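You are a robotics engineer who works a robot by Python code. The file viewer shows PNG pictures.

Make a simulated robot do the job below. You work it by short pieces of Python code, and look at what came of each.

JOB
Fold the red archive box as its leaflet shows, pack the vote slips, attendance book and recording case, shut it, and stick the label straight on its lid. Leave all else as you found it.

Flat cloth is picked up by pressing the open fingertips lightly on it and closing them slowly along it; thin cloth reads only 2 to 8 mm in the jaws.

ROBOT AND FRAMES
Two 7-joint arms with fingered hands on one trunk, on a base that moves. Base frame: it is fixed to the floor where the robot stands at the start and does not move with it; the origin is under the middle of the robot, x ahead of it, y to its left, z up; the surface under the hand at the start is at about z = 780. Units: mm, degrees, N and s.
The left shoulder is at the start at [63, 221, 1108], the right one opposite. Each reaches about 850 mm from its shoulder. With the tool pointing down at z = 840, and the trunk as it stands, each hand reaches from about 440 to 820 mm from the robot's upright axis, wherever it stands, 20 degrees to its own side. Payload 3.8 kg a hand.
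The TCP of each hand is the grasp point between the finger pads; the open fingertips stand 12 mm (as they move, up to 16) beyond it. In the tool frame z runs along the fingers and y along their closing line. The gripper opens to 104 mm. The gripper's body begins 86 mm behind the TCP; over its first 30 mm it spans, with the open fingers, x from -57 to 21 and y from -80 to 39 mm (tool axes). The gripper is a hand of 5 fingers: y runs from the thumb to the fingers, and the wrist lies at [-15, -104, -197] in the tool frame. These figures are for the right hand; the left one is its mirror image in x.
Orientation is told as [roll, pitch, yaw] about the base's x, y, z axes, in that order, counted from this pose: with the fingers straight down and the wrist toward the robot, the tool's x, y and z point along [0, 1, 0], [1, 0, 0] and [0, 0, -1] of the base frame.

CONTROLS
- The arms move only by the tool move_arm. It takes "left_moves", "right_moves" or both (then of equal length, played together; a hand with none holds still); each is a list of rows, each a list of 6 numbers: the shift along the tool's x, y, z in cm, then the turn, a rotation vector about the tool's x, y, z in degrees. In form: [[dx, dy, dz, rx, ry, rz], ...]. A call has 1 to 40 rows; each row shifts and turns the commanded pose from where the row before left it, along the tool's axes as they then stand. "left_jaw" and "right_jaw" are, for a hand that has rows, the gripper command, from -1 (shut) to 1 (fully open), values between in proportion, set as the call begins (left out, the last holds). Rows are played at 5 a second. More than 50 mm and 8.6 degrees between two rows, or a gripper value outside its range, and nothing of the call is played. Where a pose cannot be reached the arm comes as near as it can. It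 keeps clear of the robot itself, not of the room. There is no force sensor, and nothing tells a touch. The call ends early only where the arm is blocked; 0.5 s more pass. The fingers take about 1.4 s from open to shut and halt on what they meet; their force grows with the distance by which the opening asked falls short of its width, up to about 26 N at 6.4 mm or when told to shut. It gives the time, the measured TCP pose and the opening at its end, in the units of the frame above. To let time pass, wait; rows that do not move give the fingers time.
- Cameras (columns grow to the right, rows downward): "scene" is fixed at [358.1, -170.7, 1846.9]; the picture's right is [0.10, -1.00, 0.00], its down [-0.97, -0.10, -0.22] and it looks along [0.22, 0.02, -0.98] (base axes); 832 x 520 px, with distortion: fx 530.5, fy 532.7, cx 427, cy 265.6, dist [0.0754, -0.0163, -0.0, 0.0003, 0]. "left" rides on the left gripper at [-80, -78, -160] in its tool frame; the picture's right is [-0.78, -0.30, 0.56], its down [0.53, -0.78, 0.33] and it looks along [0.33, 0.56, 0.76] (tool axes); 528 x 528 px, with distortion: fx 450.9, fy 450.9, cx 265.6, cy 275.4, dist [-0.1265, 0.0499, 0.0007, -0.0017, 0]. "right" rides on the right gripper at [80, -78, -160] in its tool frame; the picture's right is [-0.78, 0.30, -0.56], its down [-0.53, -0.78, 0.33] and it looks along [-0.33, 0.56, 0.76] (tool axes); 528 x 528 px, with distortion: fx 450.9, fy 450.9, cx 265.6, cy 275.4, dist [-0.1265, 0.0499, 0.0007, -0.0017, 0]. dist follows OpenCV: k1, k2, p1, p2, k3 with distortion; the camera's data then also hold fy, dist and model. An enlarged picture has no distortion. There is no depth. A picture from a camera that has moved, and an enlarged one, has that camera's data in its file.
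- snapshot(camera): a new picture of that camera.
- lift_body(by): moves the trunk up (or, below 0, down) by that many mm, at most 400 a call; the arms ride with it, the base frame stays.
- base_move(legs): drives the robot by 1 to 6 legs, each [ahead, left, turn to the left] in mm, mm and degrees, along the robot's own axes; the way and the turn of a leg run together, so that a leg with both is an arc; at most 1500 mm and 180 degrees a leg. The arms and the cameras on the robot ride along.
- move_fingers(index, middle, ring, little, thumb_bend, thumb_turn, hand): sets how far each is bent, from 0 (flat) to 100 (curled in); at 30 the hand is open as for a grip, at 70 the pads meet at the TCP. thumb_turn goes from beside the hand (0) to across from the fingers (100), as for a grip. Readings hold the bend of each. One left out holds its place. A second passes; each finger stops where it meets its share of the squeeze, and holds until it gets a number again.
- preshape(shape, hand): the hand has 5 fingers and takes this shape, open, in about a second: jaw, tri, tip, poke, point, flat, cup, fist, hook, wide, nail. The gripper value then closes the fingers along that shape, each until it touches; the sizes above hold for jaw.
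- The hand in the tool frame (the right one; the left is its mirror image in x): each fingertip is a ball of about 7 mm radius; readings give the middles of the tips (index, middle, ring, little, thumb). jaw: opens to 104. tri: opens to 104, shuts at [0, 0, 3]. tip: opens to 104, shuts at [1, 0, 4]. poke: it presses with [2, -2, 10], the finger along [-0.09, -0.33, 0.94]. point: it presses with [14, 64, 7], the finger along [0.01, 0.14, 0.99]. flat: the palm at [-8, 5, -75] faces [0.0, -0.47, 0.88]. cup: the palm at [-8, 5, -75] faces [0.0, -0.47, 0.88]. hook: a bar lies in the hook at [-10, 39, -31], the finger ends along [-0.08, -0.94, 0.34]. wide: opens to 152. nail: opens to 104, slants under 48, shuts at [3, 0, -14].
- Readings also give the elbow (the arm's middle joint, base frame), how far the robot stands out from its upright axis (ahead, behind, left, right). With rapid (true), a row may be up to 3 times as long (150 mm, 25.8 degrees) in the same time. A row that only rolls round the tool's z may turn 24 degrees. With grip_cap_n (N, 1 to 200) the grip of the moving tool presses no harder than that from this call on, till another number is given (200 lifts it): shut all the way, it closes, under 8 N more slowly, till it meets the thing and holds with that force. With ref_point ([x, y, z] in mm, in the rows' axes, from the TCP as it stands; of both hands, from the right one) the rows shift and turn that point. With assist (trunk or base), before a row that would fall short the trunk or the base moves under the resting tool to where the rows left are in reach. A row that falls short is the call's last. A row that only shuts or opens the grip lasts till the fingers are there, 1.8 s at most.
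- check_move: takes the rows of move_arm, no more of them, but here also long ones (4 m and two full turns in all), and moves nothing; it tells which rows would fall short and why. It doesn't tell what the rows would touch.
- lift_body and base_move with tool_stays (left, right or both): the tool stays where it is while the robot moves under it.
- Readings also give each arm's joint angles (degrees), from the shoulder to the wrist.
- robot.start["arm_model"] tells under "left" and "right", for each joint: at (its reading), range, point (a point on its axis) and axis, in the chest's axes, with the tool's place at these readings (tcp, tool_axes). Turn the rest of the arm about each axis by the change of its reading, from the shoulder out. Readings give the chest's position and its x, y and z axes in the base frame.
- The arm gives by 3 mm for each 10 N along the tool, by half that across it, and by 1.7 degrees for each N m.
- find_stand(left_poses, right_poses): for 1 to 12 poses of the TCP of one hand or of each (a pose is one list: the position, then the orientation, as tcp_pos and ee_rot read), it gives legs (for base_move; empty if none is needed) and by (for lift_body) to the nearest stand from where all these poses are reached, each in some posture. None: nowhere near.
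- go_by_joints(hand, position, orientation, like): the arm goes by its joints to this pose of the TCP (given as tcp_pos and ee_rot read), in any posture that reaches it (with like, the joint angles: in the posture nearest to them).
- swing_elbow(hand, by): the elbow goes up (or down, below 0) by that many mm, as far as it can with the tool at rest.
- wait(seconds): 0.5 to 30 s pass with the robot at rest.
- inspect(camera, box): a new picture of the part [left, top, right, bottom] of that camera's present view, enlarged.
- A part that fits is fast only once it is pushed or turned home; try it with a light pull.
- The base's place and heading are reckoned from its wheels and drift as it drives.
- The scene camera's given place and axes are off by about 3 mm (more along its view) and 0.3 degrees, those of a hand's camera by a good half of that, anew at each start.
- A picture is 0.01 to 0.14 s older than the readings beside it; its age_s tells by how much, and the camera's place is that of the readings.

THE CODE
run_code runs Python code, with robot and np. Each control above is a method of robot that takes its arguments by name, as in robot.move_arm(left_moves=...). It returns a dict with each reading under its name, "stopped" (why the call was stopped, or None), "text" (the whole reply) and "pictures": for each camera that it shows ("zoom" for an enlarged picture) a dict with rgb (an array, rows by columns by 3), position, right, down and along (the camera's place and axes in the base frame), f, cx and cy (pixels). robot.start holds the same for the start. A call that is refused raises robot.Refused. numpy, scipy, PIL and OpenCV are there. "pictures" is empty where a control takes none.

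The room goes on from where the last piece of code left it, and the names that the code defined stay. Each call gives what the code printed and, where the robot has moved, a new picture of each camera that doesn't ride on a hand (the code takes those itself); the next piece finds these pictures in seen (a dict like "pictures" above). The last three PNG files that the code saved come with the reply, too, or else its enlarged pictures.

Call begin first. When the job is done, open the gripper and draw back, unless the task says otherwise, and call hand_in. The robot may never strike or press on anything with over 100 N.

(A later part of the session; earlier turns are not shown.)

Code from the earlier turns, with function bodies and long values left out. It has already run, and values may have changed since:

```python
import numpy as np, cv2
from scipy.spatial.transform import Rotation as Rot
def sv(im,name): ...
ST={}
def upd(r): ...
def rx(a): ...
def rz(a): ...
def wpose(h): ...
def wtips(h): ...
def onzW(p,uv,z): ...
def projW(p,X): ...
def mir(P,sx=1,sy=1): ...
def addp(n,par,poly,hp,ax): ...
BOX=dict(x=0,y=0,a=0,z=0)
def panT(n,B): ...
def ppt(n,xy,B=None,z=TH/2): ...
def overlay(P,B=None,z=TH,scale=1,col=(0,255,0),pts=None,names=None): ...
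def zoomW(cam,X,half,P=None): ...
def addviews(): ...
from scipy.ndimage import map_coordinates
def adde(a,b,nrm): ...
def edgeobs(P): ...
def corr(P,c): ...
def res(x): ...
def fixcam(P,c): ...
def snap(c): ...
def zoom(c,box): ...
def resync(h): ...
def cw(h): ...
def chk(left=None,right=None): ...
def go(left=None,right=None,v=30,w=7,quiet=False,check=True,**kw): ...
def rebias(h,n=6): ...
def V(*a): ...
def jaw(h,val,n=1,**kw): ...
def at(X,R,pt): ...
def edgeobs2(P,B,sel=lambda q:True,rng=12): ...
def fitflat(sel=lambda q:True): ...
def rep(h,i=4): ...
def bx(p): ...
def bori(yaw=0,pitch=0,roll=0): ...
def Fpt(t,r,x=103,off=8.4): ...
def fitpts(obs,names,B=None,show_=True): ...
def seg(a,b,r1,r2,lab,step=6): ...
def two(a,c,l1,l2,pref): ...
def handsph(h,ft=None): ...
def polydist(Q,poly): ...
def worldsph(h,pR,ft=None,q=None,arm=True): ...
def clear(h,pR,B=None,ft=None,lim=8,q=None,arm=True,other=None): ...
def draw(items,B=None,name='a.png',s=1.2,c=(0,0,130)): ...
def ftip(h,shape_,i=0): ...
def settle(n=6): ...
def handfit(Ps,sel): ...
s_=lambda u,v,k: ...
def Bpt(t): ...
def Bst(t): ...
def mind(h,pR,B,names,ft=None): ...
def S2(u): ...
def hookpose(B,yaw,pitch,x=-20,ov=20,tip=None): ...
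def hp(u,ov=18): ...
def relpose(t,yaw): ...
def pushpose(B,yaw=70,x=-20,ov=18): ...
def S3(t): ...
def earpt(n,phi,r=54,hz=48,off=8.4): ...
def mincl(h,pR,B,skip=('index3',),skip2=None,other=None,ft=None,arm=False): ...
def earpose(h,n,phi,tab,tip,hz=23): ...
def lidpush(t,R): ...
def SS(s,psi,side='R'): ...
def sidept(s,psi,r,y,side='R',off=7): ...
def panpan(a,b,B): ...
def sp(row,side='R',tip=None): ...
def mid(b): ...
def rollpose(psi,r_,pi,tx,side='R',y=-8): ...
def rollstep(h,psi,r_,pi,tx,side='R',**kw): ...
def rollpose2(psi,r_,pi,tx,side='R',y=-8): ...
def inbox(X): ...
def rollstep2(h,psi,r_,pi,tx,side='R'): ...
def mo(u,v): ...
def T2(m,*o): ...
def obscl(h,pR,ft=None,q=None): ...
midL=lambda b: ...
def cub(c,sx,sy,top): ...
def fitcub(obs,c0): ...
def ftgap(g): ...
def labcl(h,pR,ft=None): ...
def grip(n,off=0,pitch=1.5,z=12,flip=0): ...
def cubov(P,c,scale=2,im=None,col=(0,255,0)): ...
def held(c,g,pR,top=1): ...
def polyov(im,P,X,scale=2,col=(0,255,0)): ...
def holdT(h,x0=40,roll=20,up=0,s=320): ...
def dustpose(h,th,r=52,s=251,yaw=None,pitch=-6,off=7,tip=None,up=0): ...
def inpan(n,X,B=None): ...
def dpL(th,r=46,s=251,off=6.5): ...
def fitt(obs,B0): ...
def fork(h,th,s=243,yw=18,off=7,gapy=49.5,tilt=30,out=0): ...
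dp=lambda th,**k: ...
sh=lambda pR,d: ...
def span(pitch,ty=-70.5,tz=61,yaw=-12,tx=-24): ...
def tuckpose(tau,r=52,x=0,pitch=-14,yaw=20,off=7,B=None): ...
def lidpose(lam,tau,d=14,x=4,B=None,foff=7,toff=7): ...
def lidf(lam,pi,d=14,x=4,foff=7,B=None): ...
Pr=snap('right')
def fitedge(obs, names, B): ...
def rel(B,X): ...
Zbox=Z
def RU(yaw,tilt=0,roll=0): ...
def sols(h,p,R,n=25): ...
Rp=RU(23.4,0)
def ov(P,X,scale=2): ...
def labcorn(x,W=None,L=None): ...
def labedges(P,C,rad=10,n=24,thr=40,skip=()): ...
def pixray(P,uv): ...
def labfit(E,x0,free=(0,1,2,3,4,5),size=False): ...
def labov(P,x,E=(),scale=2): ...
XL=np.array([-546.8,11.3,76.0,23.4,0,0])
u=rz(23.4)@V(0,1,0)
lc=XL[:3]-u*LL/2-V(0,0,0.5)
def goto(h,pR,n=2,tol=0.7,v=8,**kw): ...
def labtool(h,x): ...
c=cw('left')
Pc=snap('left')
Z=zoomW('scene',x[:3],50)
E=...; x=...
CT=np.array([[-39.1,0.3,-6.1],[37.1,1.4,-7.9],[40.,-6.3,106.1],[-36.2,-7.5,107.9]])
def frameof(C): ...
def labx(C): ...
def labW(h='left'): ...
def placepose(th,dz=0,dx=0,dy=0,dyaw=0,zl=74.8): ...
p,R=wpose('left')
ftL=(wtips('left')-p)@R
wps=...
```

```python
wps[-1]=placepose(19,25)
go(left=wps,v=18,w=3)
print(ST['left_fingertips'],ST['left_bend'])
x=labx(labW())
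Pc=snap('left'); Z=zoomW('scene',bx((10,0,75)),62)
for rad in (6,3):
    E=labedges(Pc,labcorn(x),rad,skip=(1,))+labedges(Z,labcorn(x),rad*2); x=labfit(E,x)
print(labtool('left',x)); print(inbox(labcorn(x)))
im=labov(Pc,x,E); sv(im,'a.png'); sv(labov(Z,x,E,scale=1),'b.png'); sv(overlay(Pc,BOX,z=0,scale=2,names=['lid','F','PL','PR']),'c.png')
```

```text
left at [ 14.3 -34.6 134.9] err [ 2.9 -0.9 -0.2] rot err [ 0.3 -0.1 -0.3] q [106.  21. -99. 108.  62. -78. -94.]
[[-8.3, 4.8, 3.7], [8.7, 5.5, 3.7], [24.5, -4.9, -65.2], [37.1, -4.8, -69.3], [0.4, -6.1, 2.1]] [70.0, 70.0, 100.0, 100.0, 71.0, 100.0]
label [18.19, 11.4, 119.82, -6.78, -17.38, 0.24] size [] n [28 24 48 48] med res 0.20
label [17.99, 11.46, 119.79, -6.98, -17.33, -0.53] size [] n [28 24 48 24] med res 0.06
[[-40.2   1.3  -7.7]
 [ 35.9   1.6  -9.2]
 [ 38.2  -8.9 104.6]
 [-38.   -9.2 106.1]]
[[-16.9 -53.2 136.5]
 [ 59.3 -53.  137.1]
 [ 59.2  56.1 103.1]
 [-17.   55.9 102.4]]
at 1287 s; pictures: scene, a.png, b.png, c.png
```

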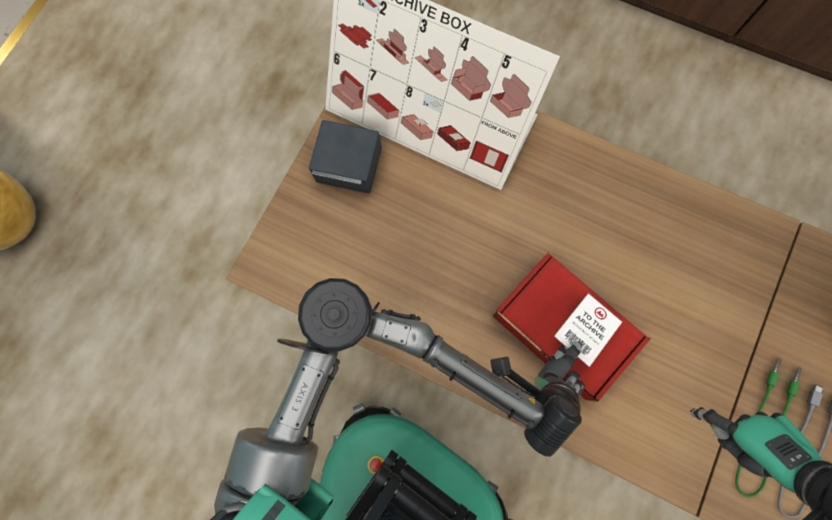

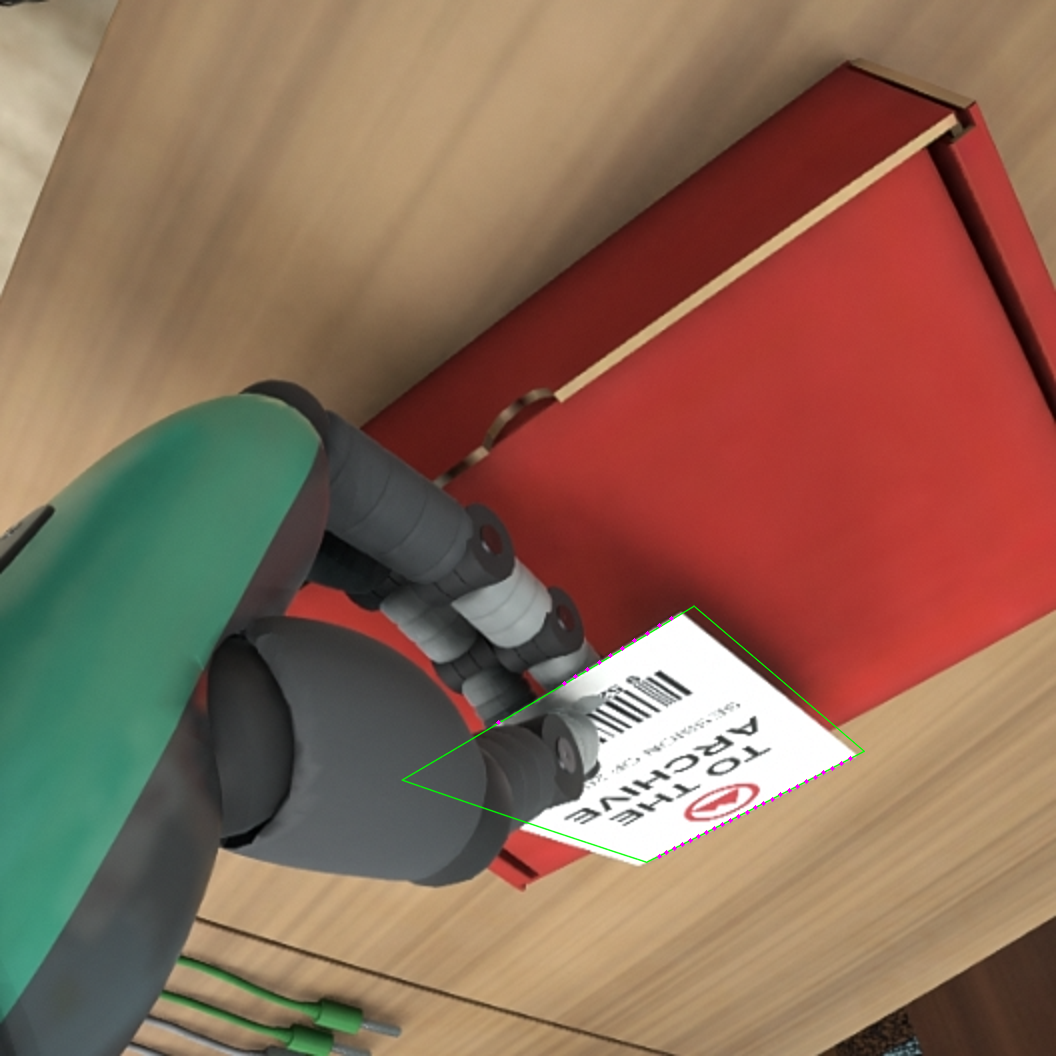

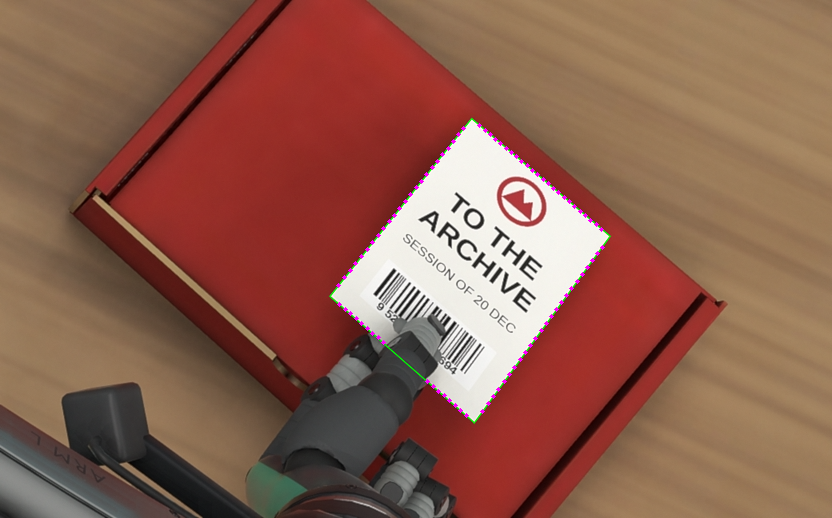

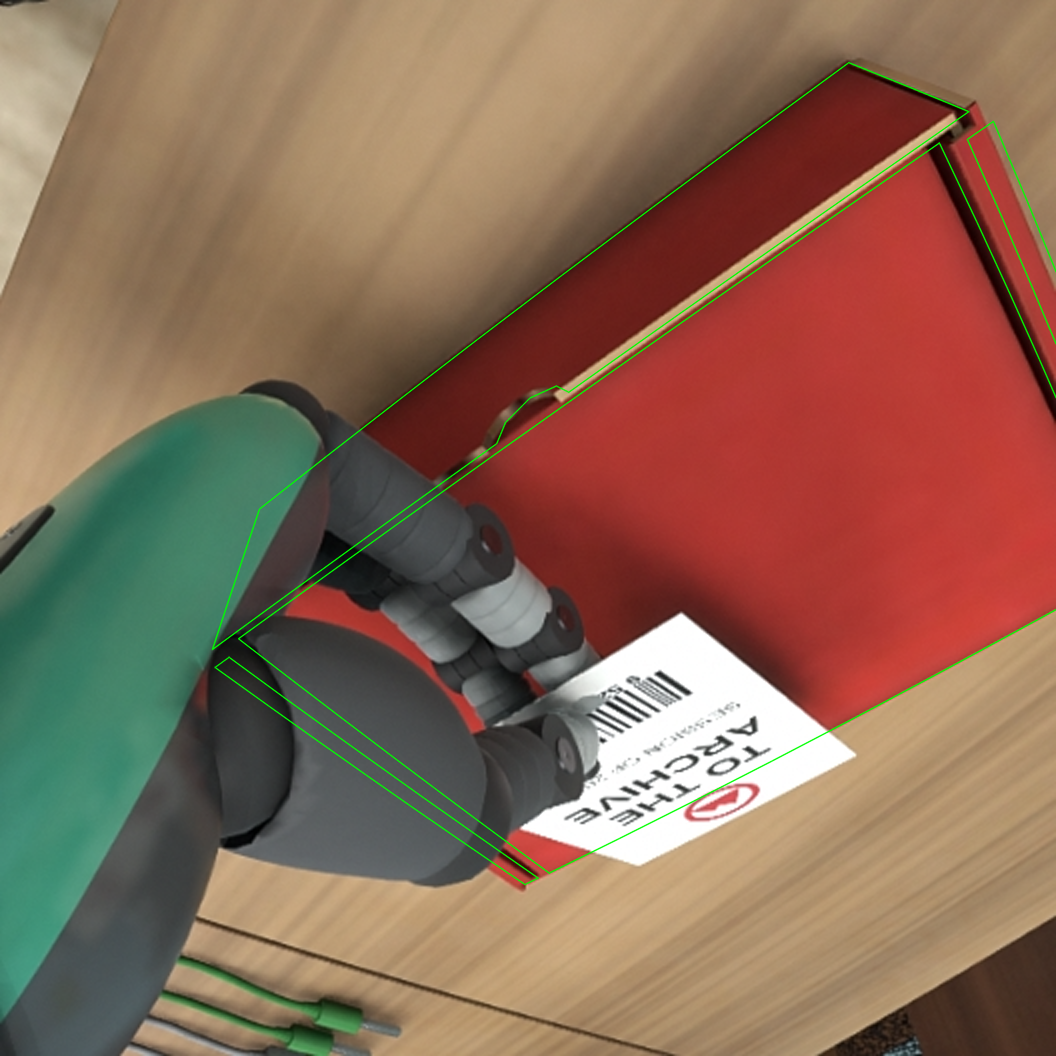

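```python
def edgeline(P,A,Bp,rad=6,n=30,ch='rg',sign=1):
    img=P['rgb'].astype(float); G=img[...,1] if ch=='g' else img[...,0]
    pts=[]
    for t in np.linspace(0,1,n):
        X=A+(Bp-A)*t; U=projW(P,np.array([X,X+(Bp-A)*.01])); d=U[1]-U[0]; d/=np.linalg.norm(d); nn=np.array([-d[1],d[0]])
        s=np.arange(-rad,rad+.01,.25); Q=U[0]+s[:,None]*nn
        if Q.min()<1 or Q[:,0].max()>G.shape[1]-2 or Q[:,1].max()>G.shape[0]-2: continue
        pr=map_coordinates(G,[Q[:,1],Q[:,0]],order=1); g=sign*(pr[8:]-pr[:-8]); i=g.argmax()
        if g[i]<15: continue
        j0,j1=max(i-4,0),min(i+5,len(g)); w=np.maximum(g[j0:j1]-g[i]*.6,0); ss=(s[4:-4][j0:j1]*w).sum()/w.sum()
        pts.append(inbox(np.array(onzW(P,U[0]+ss*nn,X[2])).ravel()))
    return np.array(pts)
def linrep(nm,pts,ax):
    if len(pts)<5: print(nm,'few'); return
    a,b=pts[:,ax],pts[:,1-ax]; k=np.polyfit(a,b,1); r=b-np.polyval(k,a); m=abs(r)<max(2*np.median(abs(r)),.1); k=np.polyfit(a[m],b[m],1)
    print(nm,'n',m.sum(),'at0 %.2f'%k[1],'yaw %.2f'%(np.degrees(np.arctan(k[0]))*(1 if ax==0 else -1)),'res %.2f'%np.std((b-np.polyval(k,a))[m]))
def boxedges(P):
    for sg in (1,-1):
        linrep('back%d'%sg,edgeline(P,bx((-100,75.4,75)),bx((100,75.4,75)),ch='g',sign=sg),0)
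        linrep('Lout%d'%sg,edgeline(P,bx((-120.7,-65,75)),bx((-120.7,65,75)),ch='g',sign=sg),1)
        linrep('Rout%d'%sg,edgeline(P,bx((120.7,-65,75)),bx((120.7,65,75)),ch='g',sign=sg),1)
        linrep('Ftop%d'%sg,edgeline(P,bx((-110,-75.5,74.2)),bx((-20,-75.5,74.2)),ch='g',sign=sg,rad=8),0)
boxedges(Zbox); print(); boxedges(Z)
p,R=wpose('right'); ftR=(wtips('right')-p)@R; print(ftR)
p,R=wpose('left'); ftL=(wtips('left')-p)@R
CT=labtool('left',x)
othL=worldsph('left',placepose(19),ftL)
for Rh in (bori(77,-10),bori(80,0),bori(70,0),bori(60,-5),bori(90,0)):
    w_=at(bx((19.4,50,85)),Rh,ftR[0]); X,r,lab,_=worldsph('right',w_,ftR,arm=False)
    C=CT@placepose(19)[1].T+placepose(19)[0]; c,RL=frameof(C); Q=(X-c)@RL
    d=np.linalg.norm(np.c_[np.maximum(abs(Q[:,0])-38,0),np.maximum(abs(Q[:,1])-57,0),Q[:,2]],axis=1)-r
    print(clear('right',w_,BOX,ftR,lim=25,other=othL),[(lab[i],round(d[i])) for i in np.argsort(d)[:8]])
```

```text
back1 few
Lout1 few
Rout1 n 30 at0 121.10 yaw -0.09 res 0.03
Ftop1 n 30 at0 -74.69 yaw 0.03 res 0.04
back-1 n 30 at0 75.10 yaw -0.02 res 0.03
Lout-1 n 30 at0 -120.63 yaw -0.11 res 0.04
Rout-1 few
Ftop-1 n 29 at0 -77.90 yaw -0.07 res 0.04

back1 few
Lout1 few
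Rout1 n 25 at0 121.11 yaw -0.10 res 0.03
Ftop1 n 30 at0 -74.76 yaw 0.03 res 0.04
back-1 n 26 at0 75.02 yaw -0.01 res 0.04
Lout-1 n 23 at0 -120.53 yaw -0.09 res 0.03
Rout-1 few
Ftop-1 n 30 at0 -77.94 yaw -0.09 res 0.04
[[ 14.5  62.8   0.2]
 [ -8.4  -6.4 -57.5]
 [-24.8  -9.3 -63.4]
 [-37.5  -9.2 -67. ]
 [ 11.5  35.8 -34.2]]
lid/index3:3 B/index3:18 lid/index2:18  q[89, 26, -72, 64, 91, -74, -36] [(np.str_('index3'), 0), (np.str_('index3'), 8), (np.str_('index3'), 15), (np.str_('index2'), 15), (np.str_('index2'), 21), (np.str_('index2'), 27), (np.str_('thumb2'), 30), (np.str_('thumb3'), 31)]
lid/index3:3 B/index3:18 lid/index2:18  q[84, 31, -69, 66, 97, -68, -45] [(np.str_('index3'), 0), (np.str_('index3'), 7), (np.str_('index3'), 14), (np.str_('index2'), 14), (np.str_('index2'), 19), (np.str_('thumb2'), 25), (np.str_('index2'), 25), (np.str_('thumb3'), 25)]
lid/index3:3 B/index3:18 lid/index2:18  q[83, 36, -70, 76, 91, -62, -29] [(np.str_('index3'), 0), (np.str_('index3'), 7), (np.str_('index3'), 14), (np.str_('index2'), 14), (np.str_('index2'), 19), (np.str_('thumb2'), 21), (np.str_('thumb3'), 22), (np.str_('thumb3'), 24)]
lid/index3:3 B/index3:18 lid/index2:18  q[86, 36, -73, 81, 83, -64, -11] [(np.str_('index3'), 0), (np.str_('index3'), 7), (np.str_('index3'), 14), (np.str_('index2'), 14), (np.str_('index2'), 19), (np.str_('thumb2'), 22), (np.str_('thumb3'), 23), (np.str_('index2'), 25)]
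lid/index3:3 B/index3:18 lid/index2:18  q[86, 24, -68, 52, 102, -75, -61] [(np.str_('index3'), 0), (np.str_('index3'), 7), (np.str_('index3'), 14), (np.str_('index2'), 14), (np.str_('index2'), 20), (np.str_('index2'), 26), (np.str_('thumb2'), 28), (np.str_('thumb3'), 28)]
at 1287 s; pictures: none, as the robot has not moved
```

```python
BOX.update(a=-7.05); sh_=bx((0.25,-0.5,0)); BOX.update(x=float(sh_[0]),y=float(sh_[1]))
goto('left',placepose(19.5,6,zl=75.3),v=6)
Rh=bori(77,-8); tipR2=ftR[0].copy()
go(right=[at(bx((150,50,170)),Rh,tipR2),at(bx((40,52,125)),Rh,tipR2),at(bx((19.4,52,108)),Rh,tipR2)],v=25,w=6)
def meas(show=True,cams=('left','right','scene')):
    global Pc,Pr,Z
    x=labx(labW()); Pc=snap('left'); Pr=snap('right'); Z=zoomW('scene',bx((15,0,75)),55)
    out={}
    for nm,P,rads,sk in (('left',Pc,(7,3),(1,)),('right',Pr,(8,3),()),('scene',Z,(12,5),())):
        y=x.copy()
        for rad in rads:
            E=labedges(P,labcorn(y),rad,skip=sk)
            y=labfit(E,y,free=(0,1,3) if nm=='scene' else ((0,1,3,4) if nm=='left' else (0,1,2,3,4,5)))
        out[nm]=(y,E); print(nm,'box coords',inbox(labcorn(y)).ravel(),'yaw',round(y[3]-BOX['a'],2))
    if show:
        sv(labov(Pc,*out['left']),'a.png'); sv(labov(Pr,*out['right']),'b.png'); sv(labov(Z,*out['scene'],scale=1),'c.png')
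    return out
o=meas()
print(ST['left_fingertips'])
```

```text
left at [ 13.2 -32.1 116.7] off [ 0.2  0.4 -0.5] rot [ 0.3 -0.2 -0.3]
right at [ 84.   53.  115.3] err [-2.  -0.6 -1.6] rot err [-0.  -0.1 -0. ] q [ 90.  28. -70.  66.  91. -75. -36.]
label [19.77, 16.86, 100.55, -7.41, -18.4, -0.2] size [] n [ 0  0 24 17] med res 0.02
label [20.05, 17.2, 100.55, -7.13, -18.54, -0.2] size [] n [10  0 24 24] med res 0.06
left box coords [-15.9 -46.3 118.6  60.3 -46.3 118.8  60.4  62.1  82.5 -15.8  62.1  82.2] yaw -0.08
label [17.68, 13.67, 101.72, -6.9, -19.73, 0.29] size [] n [11 24 24 24] med res 0.08
label [17.64, 13.72, 101.61, -6.96, -19.62, 0.35] size [] n [11 24 21 24] med res 0.06
right box coords [-17.7 -49.7 121.   58.5 -49.7 120.6  58.3  58.   82.2 -17.9  58.   82.6] yaw 0.09
label [17.15, 14.61, 100.55, -7.33, -19.14, -0.2] size [] n [17 24 22 24] med res 0.06
label [17.15, 14.64, 100.55, -7.33, -19.14, -0.2] size [] n [17 24 19 24] med res 0.05
scene box coords [-18.7 -48.8 119.2  57.5 -49.1 119.4  58.1  58.9  81.9 -18.1  59.2  81.7] yaw -0.28
[[-8.3, 4.8, 3.7], [8.7, 5.5, 3.7], [24.5, -4.9, -65.2], [37.1, -4.8, -69.3], [0.4, -6.1, 2.1]]
at 1291 s; pictures: scene, a.png, b.png, c.png
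```

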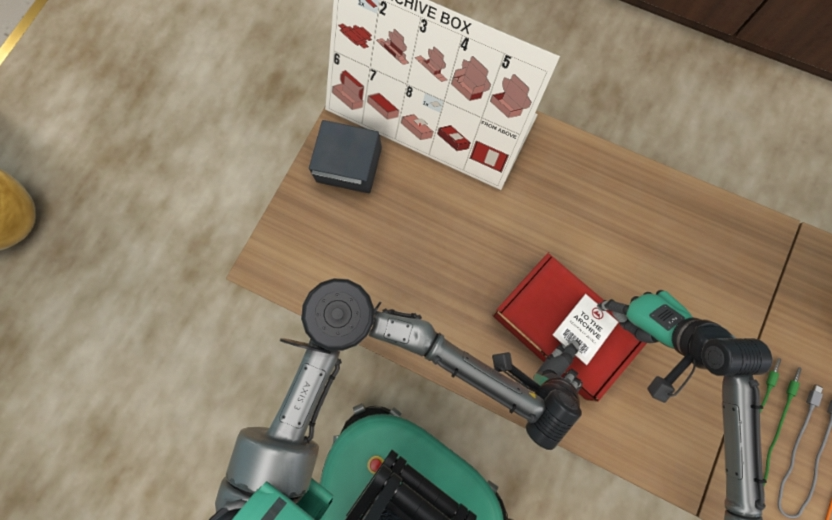

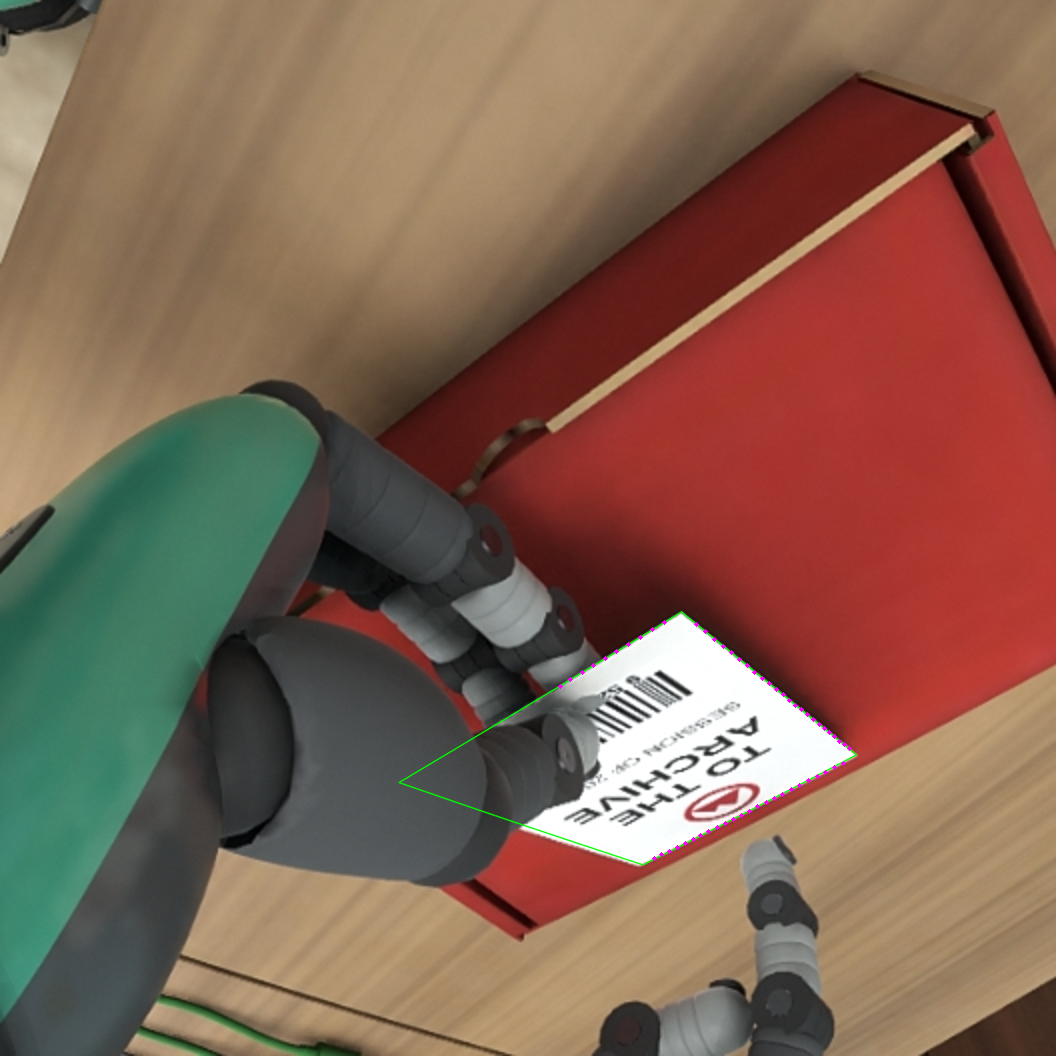

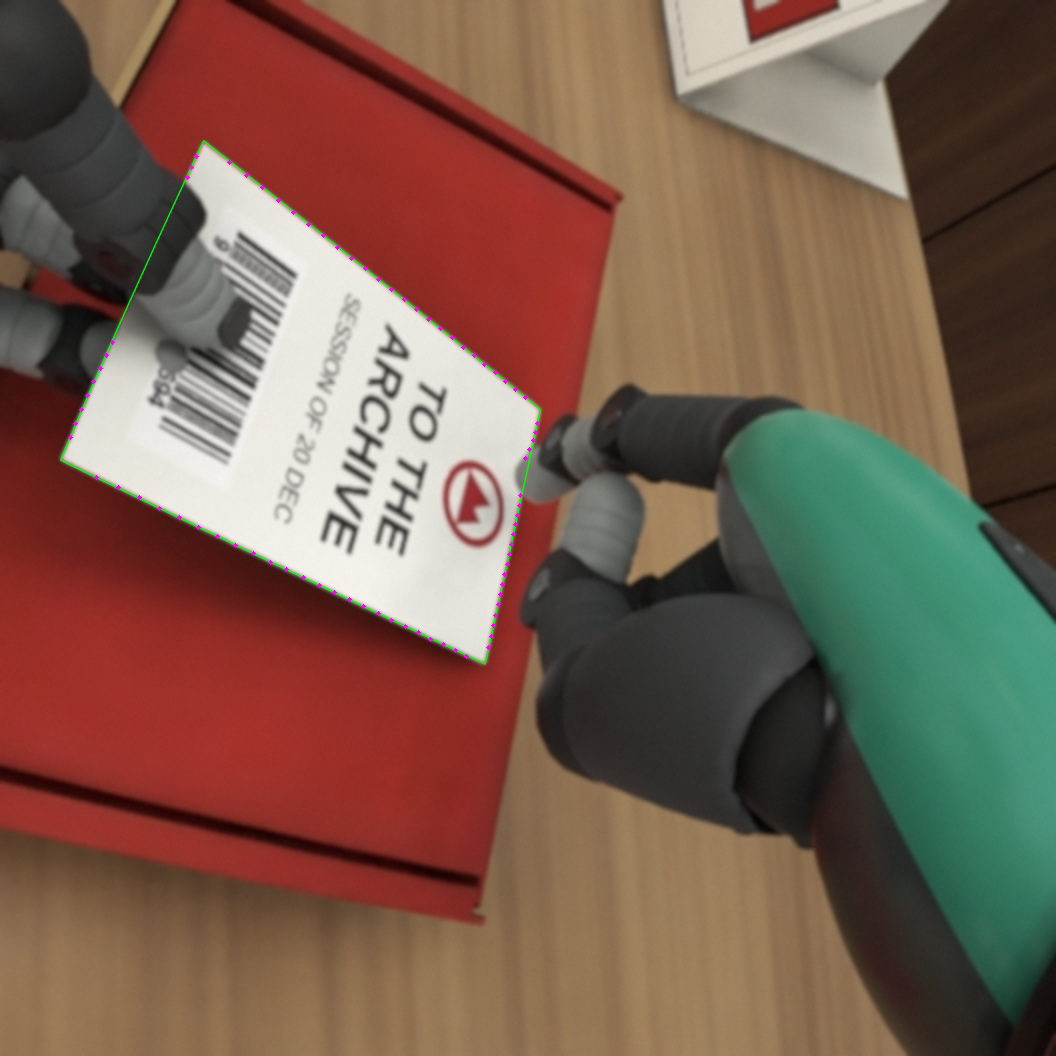

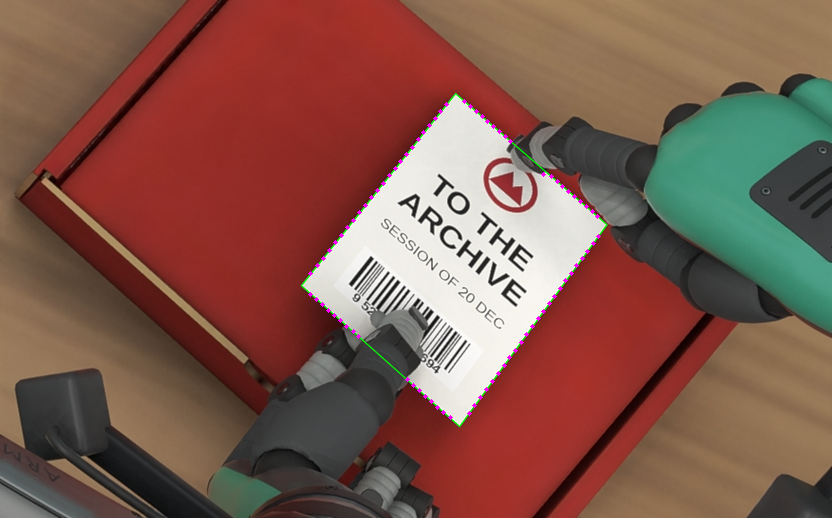

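```python
def inhand():
    P=snap('left'); y=labx(labW())
    for rad in (7,4,3):
        E=labedges(P,labcorn(y),rad,skip=(1,))
        import io,contextlib
        with contextlib.redirect_stdout(io.StringIO()): y=labfit(E,y,free=(0,1,3,4))
    C=labtool('left',y); return np.round(np.degrees(np.arctan2(-(C[2,1]+C[3,1]-C[0,1]-C[1,1]),(C[2,2]+C[3,2]-C[0,2]-C[1,2]))),2)
def nudge(h,d,v=4):
    c=cw(h); go(**{h:[(c[0]+rz(BOX['a'])@np.array(d,float),c[1])]},v=v,quiet=True)
print(inhand(),inbox(wpose('left')[0]))
for d in [(-0.4,-1.4,-3.5),(0,0,-2),(0,0,-1.5),(0,0,-1.5)]:
    nudge('left',d); print(inhand(),inbox(wpose('left')[0]),inbox(labW())[2:].mean(0))
o=meas()
```

```text
5.86 [ 21.2 -42.2 117.1]
5.53 [ 20.3 -44.6 113.6] [19.  55.1 78.3]
5.5 [ 19.9 -42.4 112.7] [18.6 57.3 77.4]
5.39 [ 21.  -44.2 111.6] [19.7 55.5 76.3]
code206:13: RuntimeWarning: invalid value encountered in divide
  U=projW(P,np.array([a+(b-a)*t,a+(b-a)*(t+.01)])); d=U[1]-U[0]; d/=np.linalg.norm(d); nn=V(-d[1],d[0],0)[:2]
Traceback (most recent call last):
  File "code214", line 12, in <module>
    nudge('left',d); print(inhand(),inbox(wpose('left')[0]),inbox(labW())[2:].mean(0))
                           ~~~~~~^^
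  File "code214", line 6, in inhand
    with contextlib.redirect_stdout(io.StringIO()): y=labfit(E,y,free=(0,1,3,4))
                                                      ~~~~~~^^^^^^^^^^^^^^^^^^^^
  File "code206", line 35, in labfit
    s=least_squares(f,np.r_[x0[list(free)],[LW,LL] if size else []],loss='soft_l1',f_scale=.3)
  File "code206", line 33, in f
    a=C[ks]; e=C[(ks+1)%4]-a; nrm=np.cross(e,ds); nrm/=np.linalg.norm(nrm,axis=1)[:,None]
      ~^^^^
IndexError: arrays used as indices must be of integer (or boolean) type
at 1293 s; pictures: scene
```

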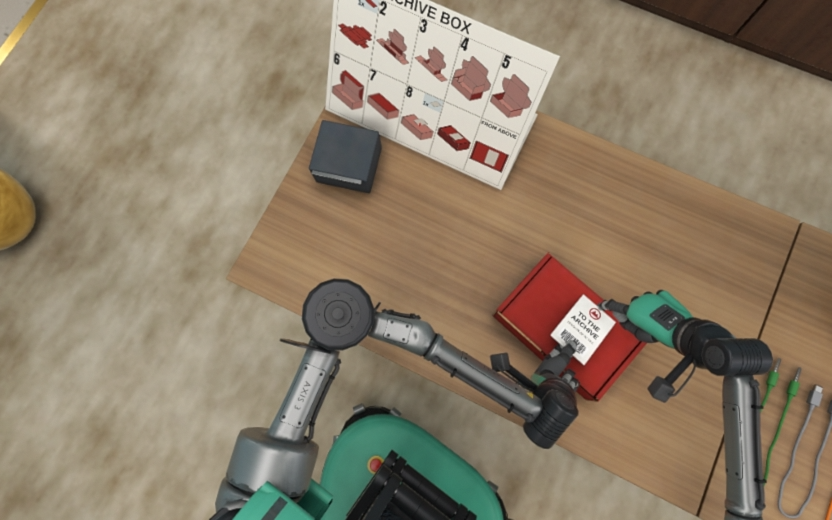

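```python
print(inbox(wpose('left')[0]),inbox(cw('left')[0]),ST['left_fingertips'],ST['left_bend'])
x=labx(labW()); Pc=snap('left'); Pr=snap('right'); Z=zoomW('scene',bx((15,0,75)),55)
sv(labov(Pc,x),'a.png'); sv(labov(Pr,x),'b.png'); sv(labov(Z,x,scale=1),'c.png')
```

```text
[ 18.6 -43.6 109.2] [ 19.  -43.4 109.8] [[-8.3, 4.8, 3.7], [8.7, 5.5, 3.7], [24.5, -4.9, -65.2], [37.1, -4.8, -69.3], [0.4, -6.1, 2.1]] [70.0, 70.0, 100.0, 100.0, 71.0, 100.0]
at 1293 s; pictures: a.png, b.png, c.png
```

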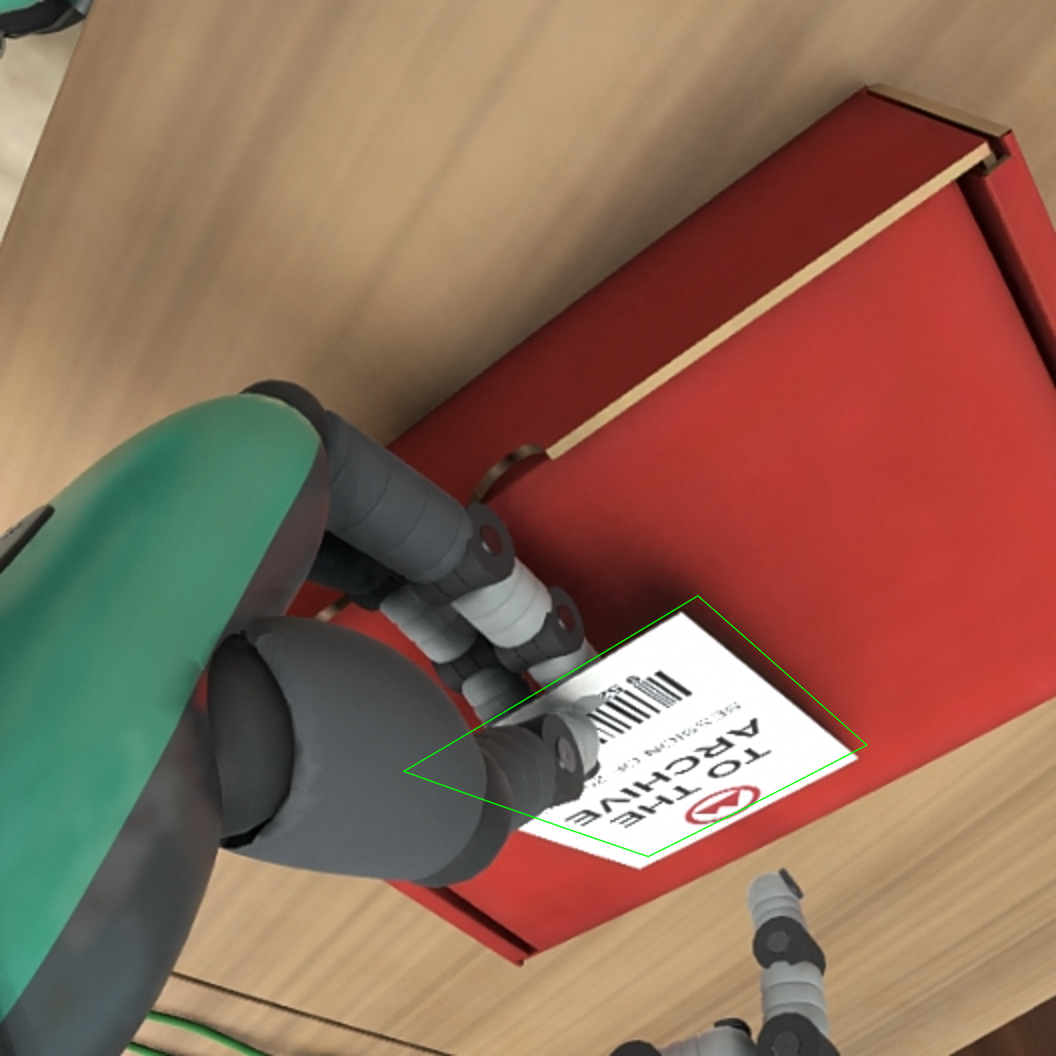

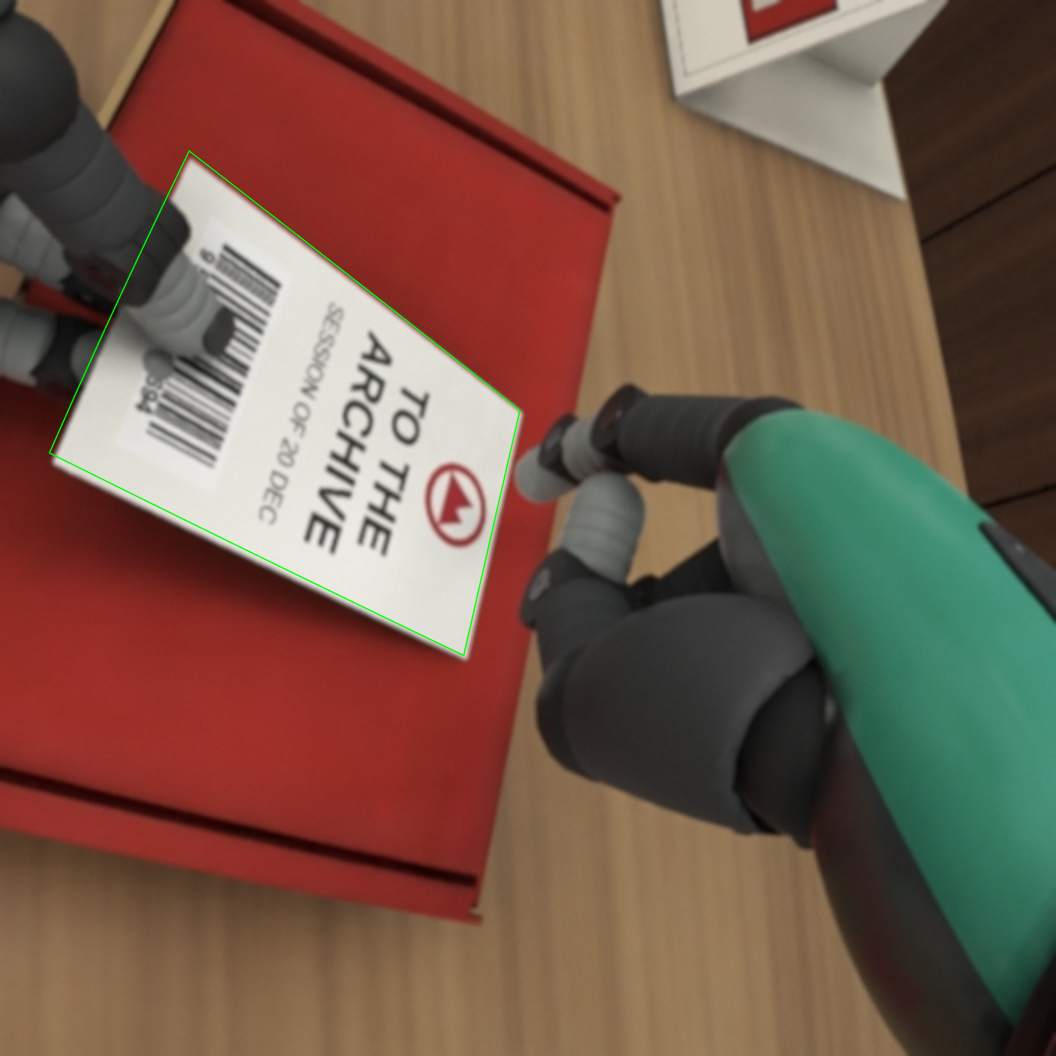

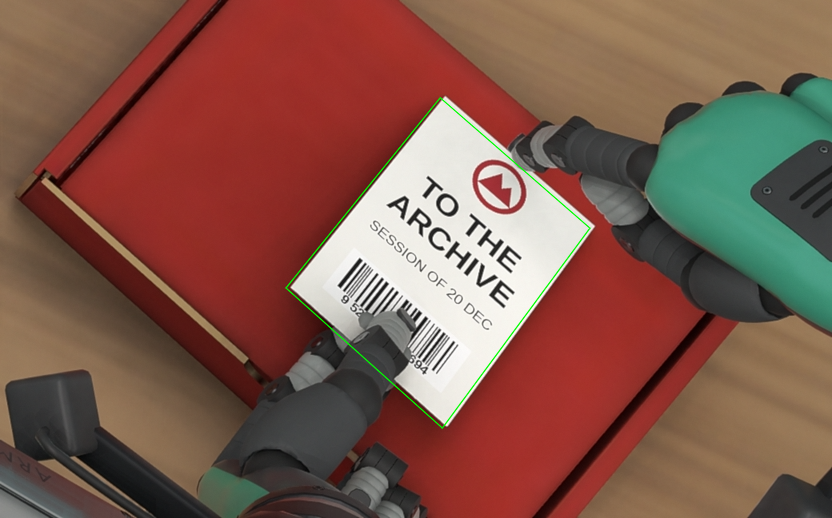

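```python
def fit1(P,x,rads,free,skip=()):
    import io,contextlib
    y=np.array(x,float)
    for rad in rads:
        E=labedges(P,labcorn(y),rad,skip=skip)
        with contextlib.redirect_stdout(io.StringIO()): y=labfit(E,y,free=free)
    print(np.bincount([e[2] for e in E],minlength=4),'box',inbox(labcorn(y)).ravel(),'yaw %.2f tilt %.2f roll %.2f'%(y[3]-BOX['a'],y[4],y[5]))
    return y,E
yr,Er=fit1(Pr,x,(8,4,3),(0,1,2,3,4,5))
ys,Es=fit1(Z,yr,(12,5),(0,1,3))
boxedges(Z)
print(inbox(wtips('right')[0]))
```

```text
[11 24 24 24] box [-19.6 -50.9 112.1  56.6 -51.  111.6  56.5  57.   74.2 -19.7  57.1  74.7] yaw 0.06 tilt -19.06 roll 0.40
[17 24 23 24] box [-20.4 -50.1 112.1  55.8 -50.7 111.6  56.3  57.4  74.2 -19.9  57.9  74.7] yaw -0.27 tilt -19.06 roll 0.40
back1 few
Lout1 few
Rout1 n 22 at0 120.93 yaw -0.04 res 0.03
Ftop1 n 29 at0 -74.28 yaw 0.06 res 0.04
back-1 n 10 at0 76.00 yaw 0.93 res 0.23
Lout-1 n 18 at0 -120.72 yaw -0.03 res 0.02
Rout-1 few
Ftop-1 n 30 at0 -77.43 yaw -0.05 res 0.04
[ 17.4  51.4 106.8]
at 1293 s; pictures: none, as the robot has not moved
```

```python
goto('right',at(bx((18.4,51,90)),Rh,tipR2),v=8)
print(inbox(wtips('right')[0]),inbox(cw('right')[0]+cw('right')[1]@tipR2))
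for dz in (-3,-2,-1.5,-1.5):
    nudge('right',(0,0,dz)); print(inbox(wtips('right')[0]),inbox(cw('right')[0]+cw('right')[1]@tipR2),ST['right_bend'][0])
Pc=snap('left'); Pr=snap('right')
Zr=zoomW('right',bx((18,52,80)),50,Pr); Zl=zoomW('left',bx((18,52,80)),50,Pc)
sv(np.hstack([Zl['rgb'],Zr['rgb']]),'a.png')
yr,Er=fit1(Pr,yr,(5,3),(0,1,2,3,4,5))
```

```text
right at [85.3 51.5 99.6] off [ 0.4 -1.2  0.7] rot [-0.  -0.1 -0. ]
[19.  49.9 90.6] [21.7 51.8 90.3]
right at [84.3 52.  96.3] err [-3.9 -1.1  0.1] rot err [-0.  -0.1 -0. ] q [ 88.  28. -71.  65.  91. -73. -37.]
[18.  50.2 87.3] [21.7 51.8 87.3] 29.0
[18.6 51.1 86.9] [21.7 51.8 85.3] 29.0
[18.  51.9 82.8] [21.7 51.8 83.8] 29.0
right at [84.5 51.2 91. ] err [-3.7 -1.9 -0.2] rot err [ 0.1 -0.   0. ] q [ 87.  28. -71.  65.  91. -72. -37.]
[18.3 49.5 82.1] [21.7 51.8 82.3] 29.0
[10 24 14 24] box [-19.9 -51.  112.3  56.3 -51.8 111.6  57.1  56.3  74.5 -19.1  57.1  75.2] yaw -0.42 tilt -18.93 roll 0.51
at 1297 s; pictures: scene, a.png
```

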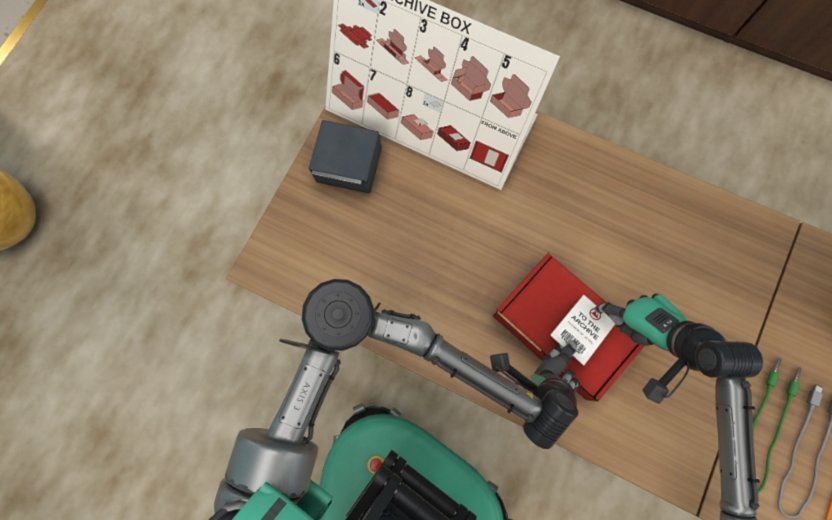

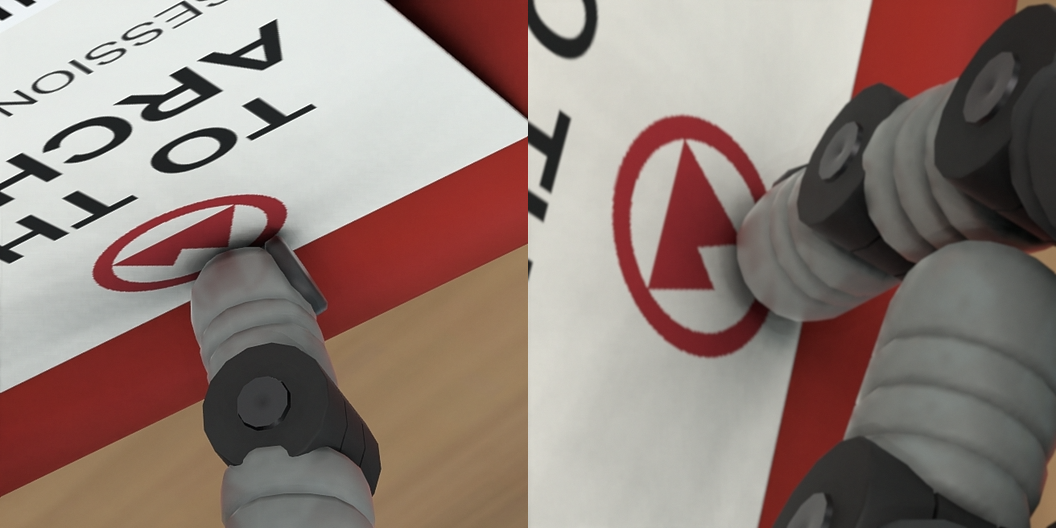

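```python
p,R=wpose('left'); ftL=(wtips('left')-p)@R; fM=ftL[:2].mean(0); print(fM,inbox(p+R@fM))
Rc=cw('left')[1]; print('pitch now',np.degrees(np.arcsin(-Rc[2,2])))
ftO=ftL.copy(); ftO[4]=(0.2,-25,2.5)
othR=worldsph('right',cw('right'),ftR)
c0=inbox(p+R@fM); off=cw('left')[0]-p
def lowpose(th,dp,ds=0):
    s=102.5+np.radians(dp+19-th)*6.5+ds; t=np.radians(th); t0=np.radians(19)
    c=c0+V(0,-s*np.cos(t)-6*np.sin(t),s*np.sin(t)-6*np.cos(t))-V(0,-102.5*np.cos(t0)-6*np.sin(t0),102.5*np.sin(t0)-6*np.cos(t0))
    Rn=rz(BOX['a'])@rx(-dp)@rz(-BOX['a'])@Rc
    return at(bx(c),Rn,fM),c
for th,dp in [(19,0),(17,6),(15,12),(13,18),(11,24),(10,26),(9,28),(9,32),(8,32)]:
    pR,c=lowpose(th,dp); print(th,dp,c,clear('left',pR,BOX,ftO,lim=10,other=othR))
pR,c=lowpose(9,30)
for dy in (-5,-10,-20,-30,-45): print(dy,clear('left',(pR[0]+rz(BOX['a'])@V(0,dy,0),pR[1]),BOX,ftO,lim=10,other=othR))
print(chk(left=[lowpose(15,12)[0],lowpose(9,30)[0],(pR[0]+V(0,-40,5),pR[1])]))
```

```text
[0.7 5.  3.2] [ 19.4 -42.9 103.2]
pitch now 24.759935106930346
19 0 [ 19.4 -42.9 103.2] F/middle2:7 F/middle1:8  q[104, 21, -100, 106, 62, -77, -96]
17 6 [ 19.4 -44.7 100. ] F/middle2:9  q[104, 20, -98, 102, 69, -78, -101]
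15 12 [ 19.4 -46.4  96.7] F/middle2:9  q[104, 19, -97, 98, 76, -79, -105]
13 18 [ 19.4 -48.   93.3] F/middle2:9  q[103, 17, -96, 93, 82, -82, -110]
11 24 [ 19.4 -49.4  89.8] F/middle2:9 lid/index3:10 lid/middle3:10  q[103, 15, -95, 87, 88, -85, -115]
10 26 [ 19.4 -50.   88.1] F/middle2:8 lid/index3:8 lid/middle3:8 F/middle3:9  q[102, 15, -95, 85, 90, -85, -116]
9 28 [ 19.4 -50.5  86.3] lid/index3:6 lid/middle3:6 F/middle2:7 F/middle3:8 lid/middle2:9 T/middle2:10 T/middle3:10  q[102, 14, -95, 83, 91, -87, -117]
9 32 [ 19.4 -51.   86.3] lid/index3:6 lid/middle3:7 F/middle2:8 F/middle3:9  q[102, 12, -94, 78, 95, -89, -120]
8 32 [ 19.4 -51.2  84.5] lid/index3:4 lid/middle3:5 F/middle2:7 F/middle3:7 lid/middle2:8 T/middle2:9 T/middle3:9  q[102, 12, -94, 78, 95, -89, -120]
-5 lid/index3:6 F/middle2:7 F/middle3:7 lid/middle3:7 T/middle2:10 T/middle3:10 lid/middle2:10  q[102, 14, -94, 82, 93, -88, -118]
-10 F/middle3:6 lid/index3:6 F/middle2:7 lid/middle3:7 T/middle3:9 F/index3:10  q[102, 14, -94, 83, 93, -88, -117]
-20 F/index3:5 F/middle3:5 T/index3:7 T/middle3:7 lid/index3:7 lid/middle3:7  q[102, 15, -94, 86, 93, -88, -115]
-30 F/index3:5 F/middle3:5 T/index3:8 T/middle3:8 lid/index3:8 lid/middle3:8  q[102, 16, -94, 89, 93, -88, -114]
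-45   q[102, 18, -94, 93, 93, -88, -111]
every row is in reach
at 1297 s; pictures: scene
```

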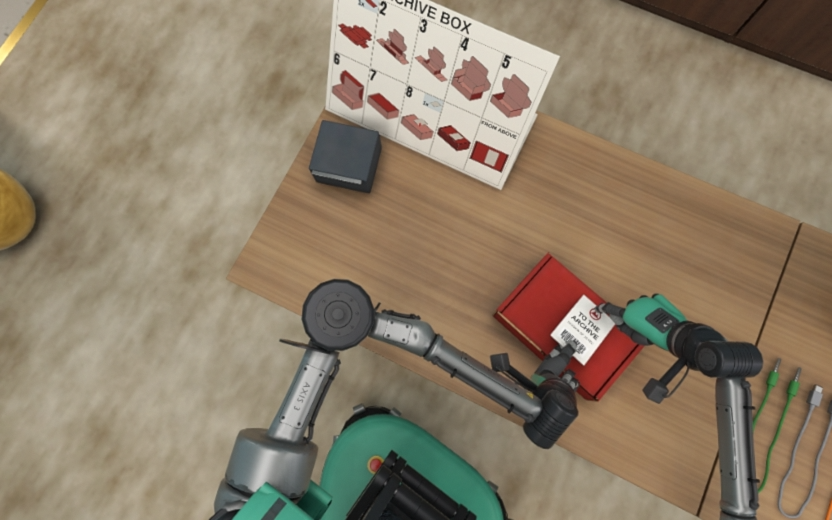

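```python
nudge('right',(0,0,-1.2)); print(inbox(wtips('right')[0]),inbox(cw('right')[0]+cw('right')[1]@tipR2),ST['right_bend'][0])
upd(robot.move_fingers(hand='left',thumb_bend=56)); print(ST['left_fingertips'],ST['left_bend'])
upd(robot.wait(seconds=0.5)); print(ST['left_fingertips'],ST['left_bend'])
Pc=snap('left'); Pr=snap('right')
yr,Er=fit1(Pr,yr,(7,4,3),(0,1,2,3,4,5))
sv(labov(Pc,yr),'a.png'); sv(labov(Pr,yr,Er),'b.png')
```

```text
right at [84.6 51.5 90.6] err [-3.6 -1.6  0.6] rot err [ 0.1  0.3 -0. ] q [ 87.  28. -71.  65.  91. -72. -37.]
[18.3 49.8 82. ] [21.7 51.8 81.1] 29.0
[[-9.1, 5.1, 4.3], [8.8, 6.4, 3.4], [24.5, -4.9, -65.2], [35.3, -4.7, -70.4], [0.9, -20.8, 2.8]] [70.0, 70.0, 100.0, 100.0, 62.0, 100.0]
[[-9.1, 5.1, 4.3], [8.8, 6.4, 3.4], [24.5, -4.9, -65.2], [35.3, -4.7, -70.4], [1.6, -27.0, 3.4]] [70.0, 70.0, 100.0, 100.0, 58.0, 100.0]
[12 24 15 21] box [-20.8 -50.5 113.4  55.4 -51.4 112.7  56.3  56.2  74.2 -19.9  57.1  74.9] yaw -0.50 tilt -19.68 roll 0.54
at 1299 s; pictures: scene, a.png, b.png
```

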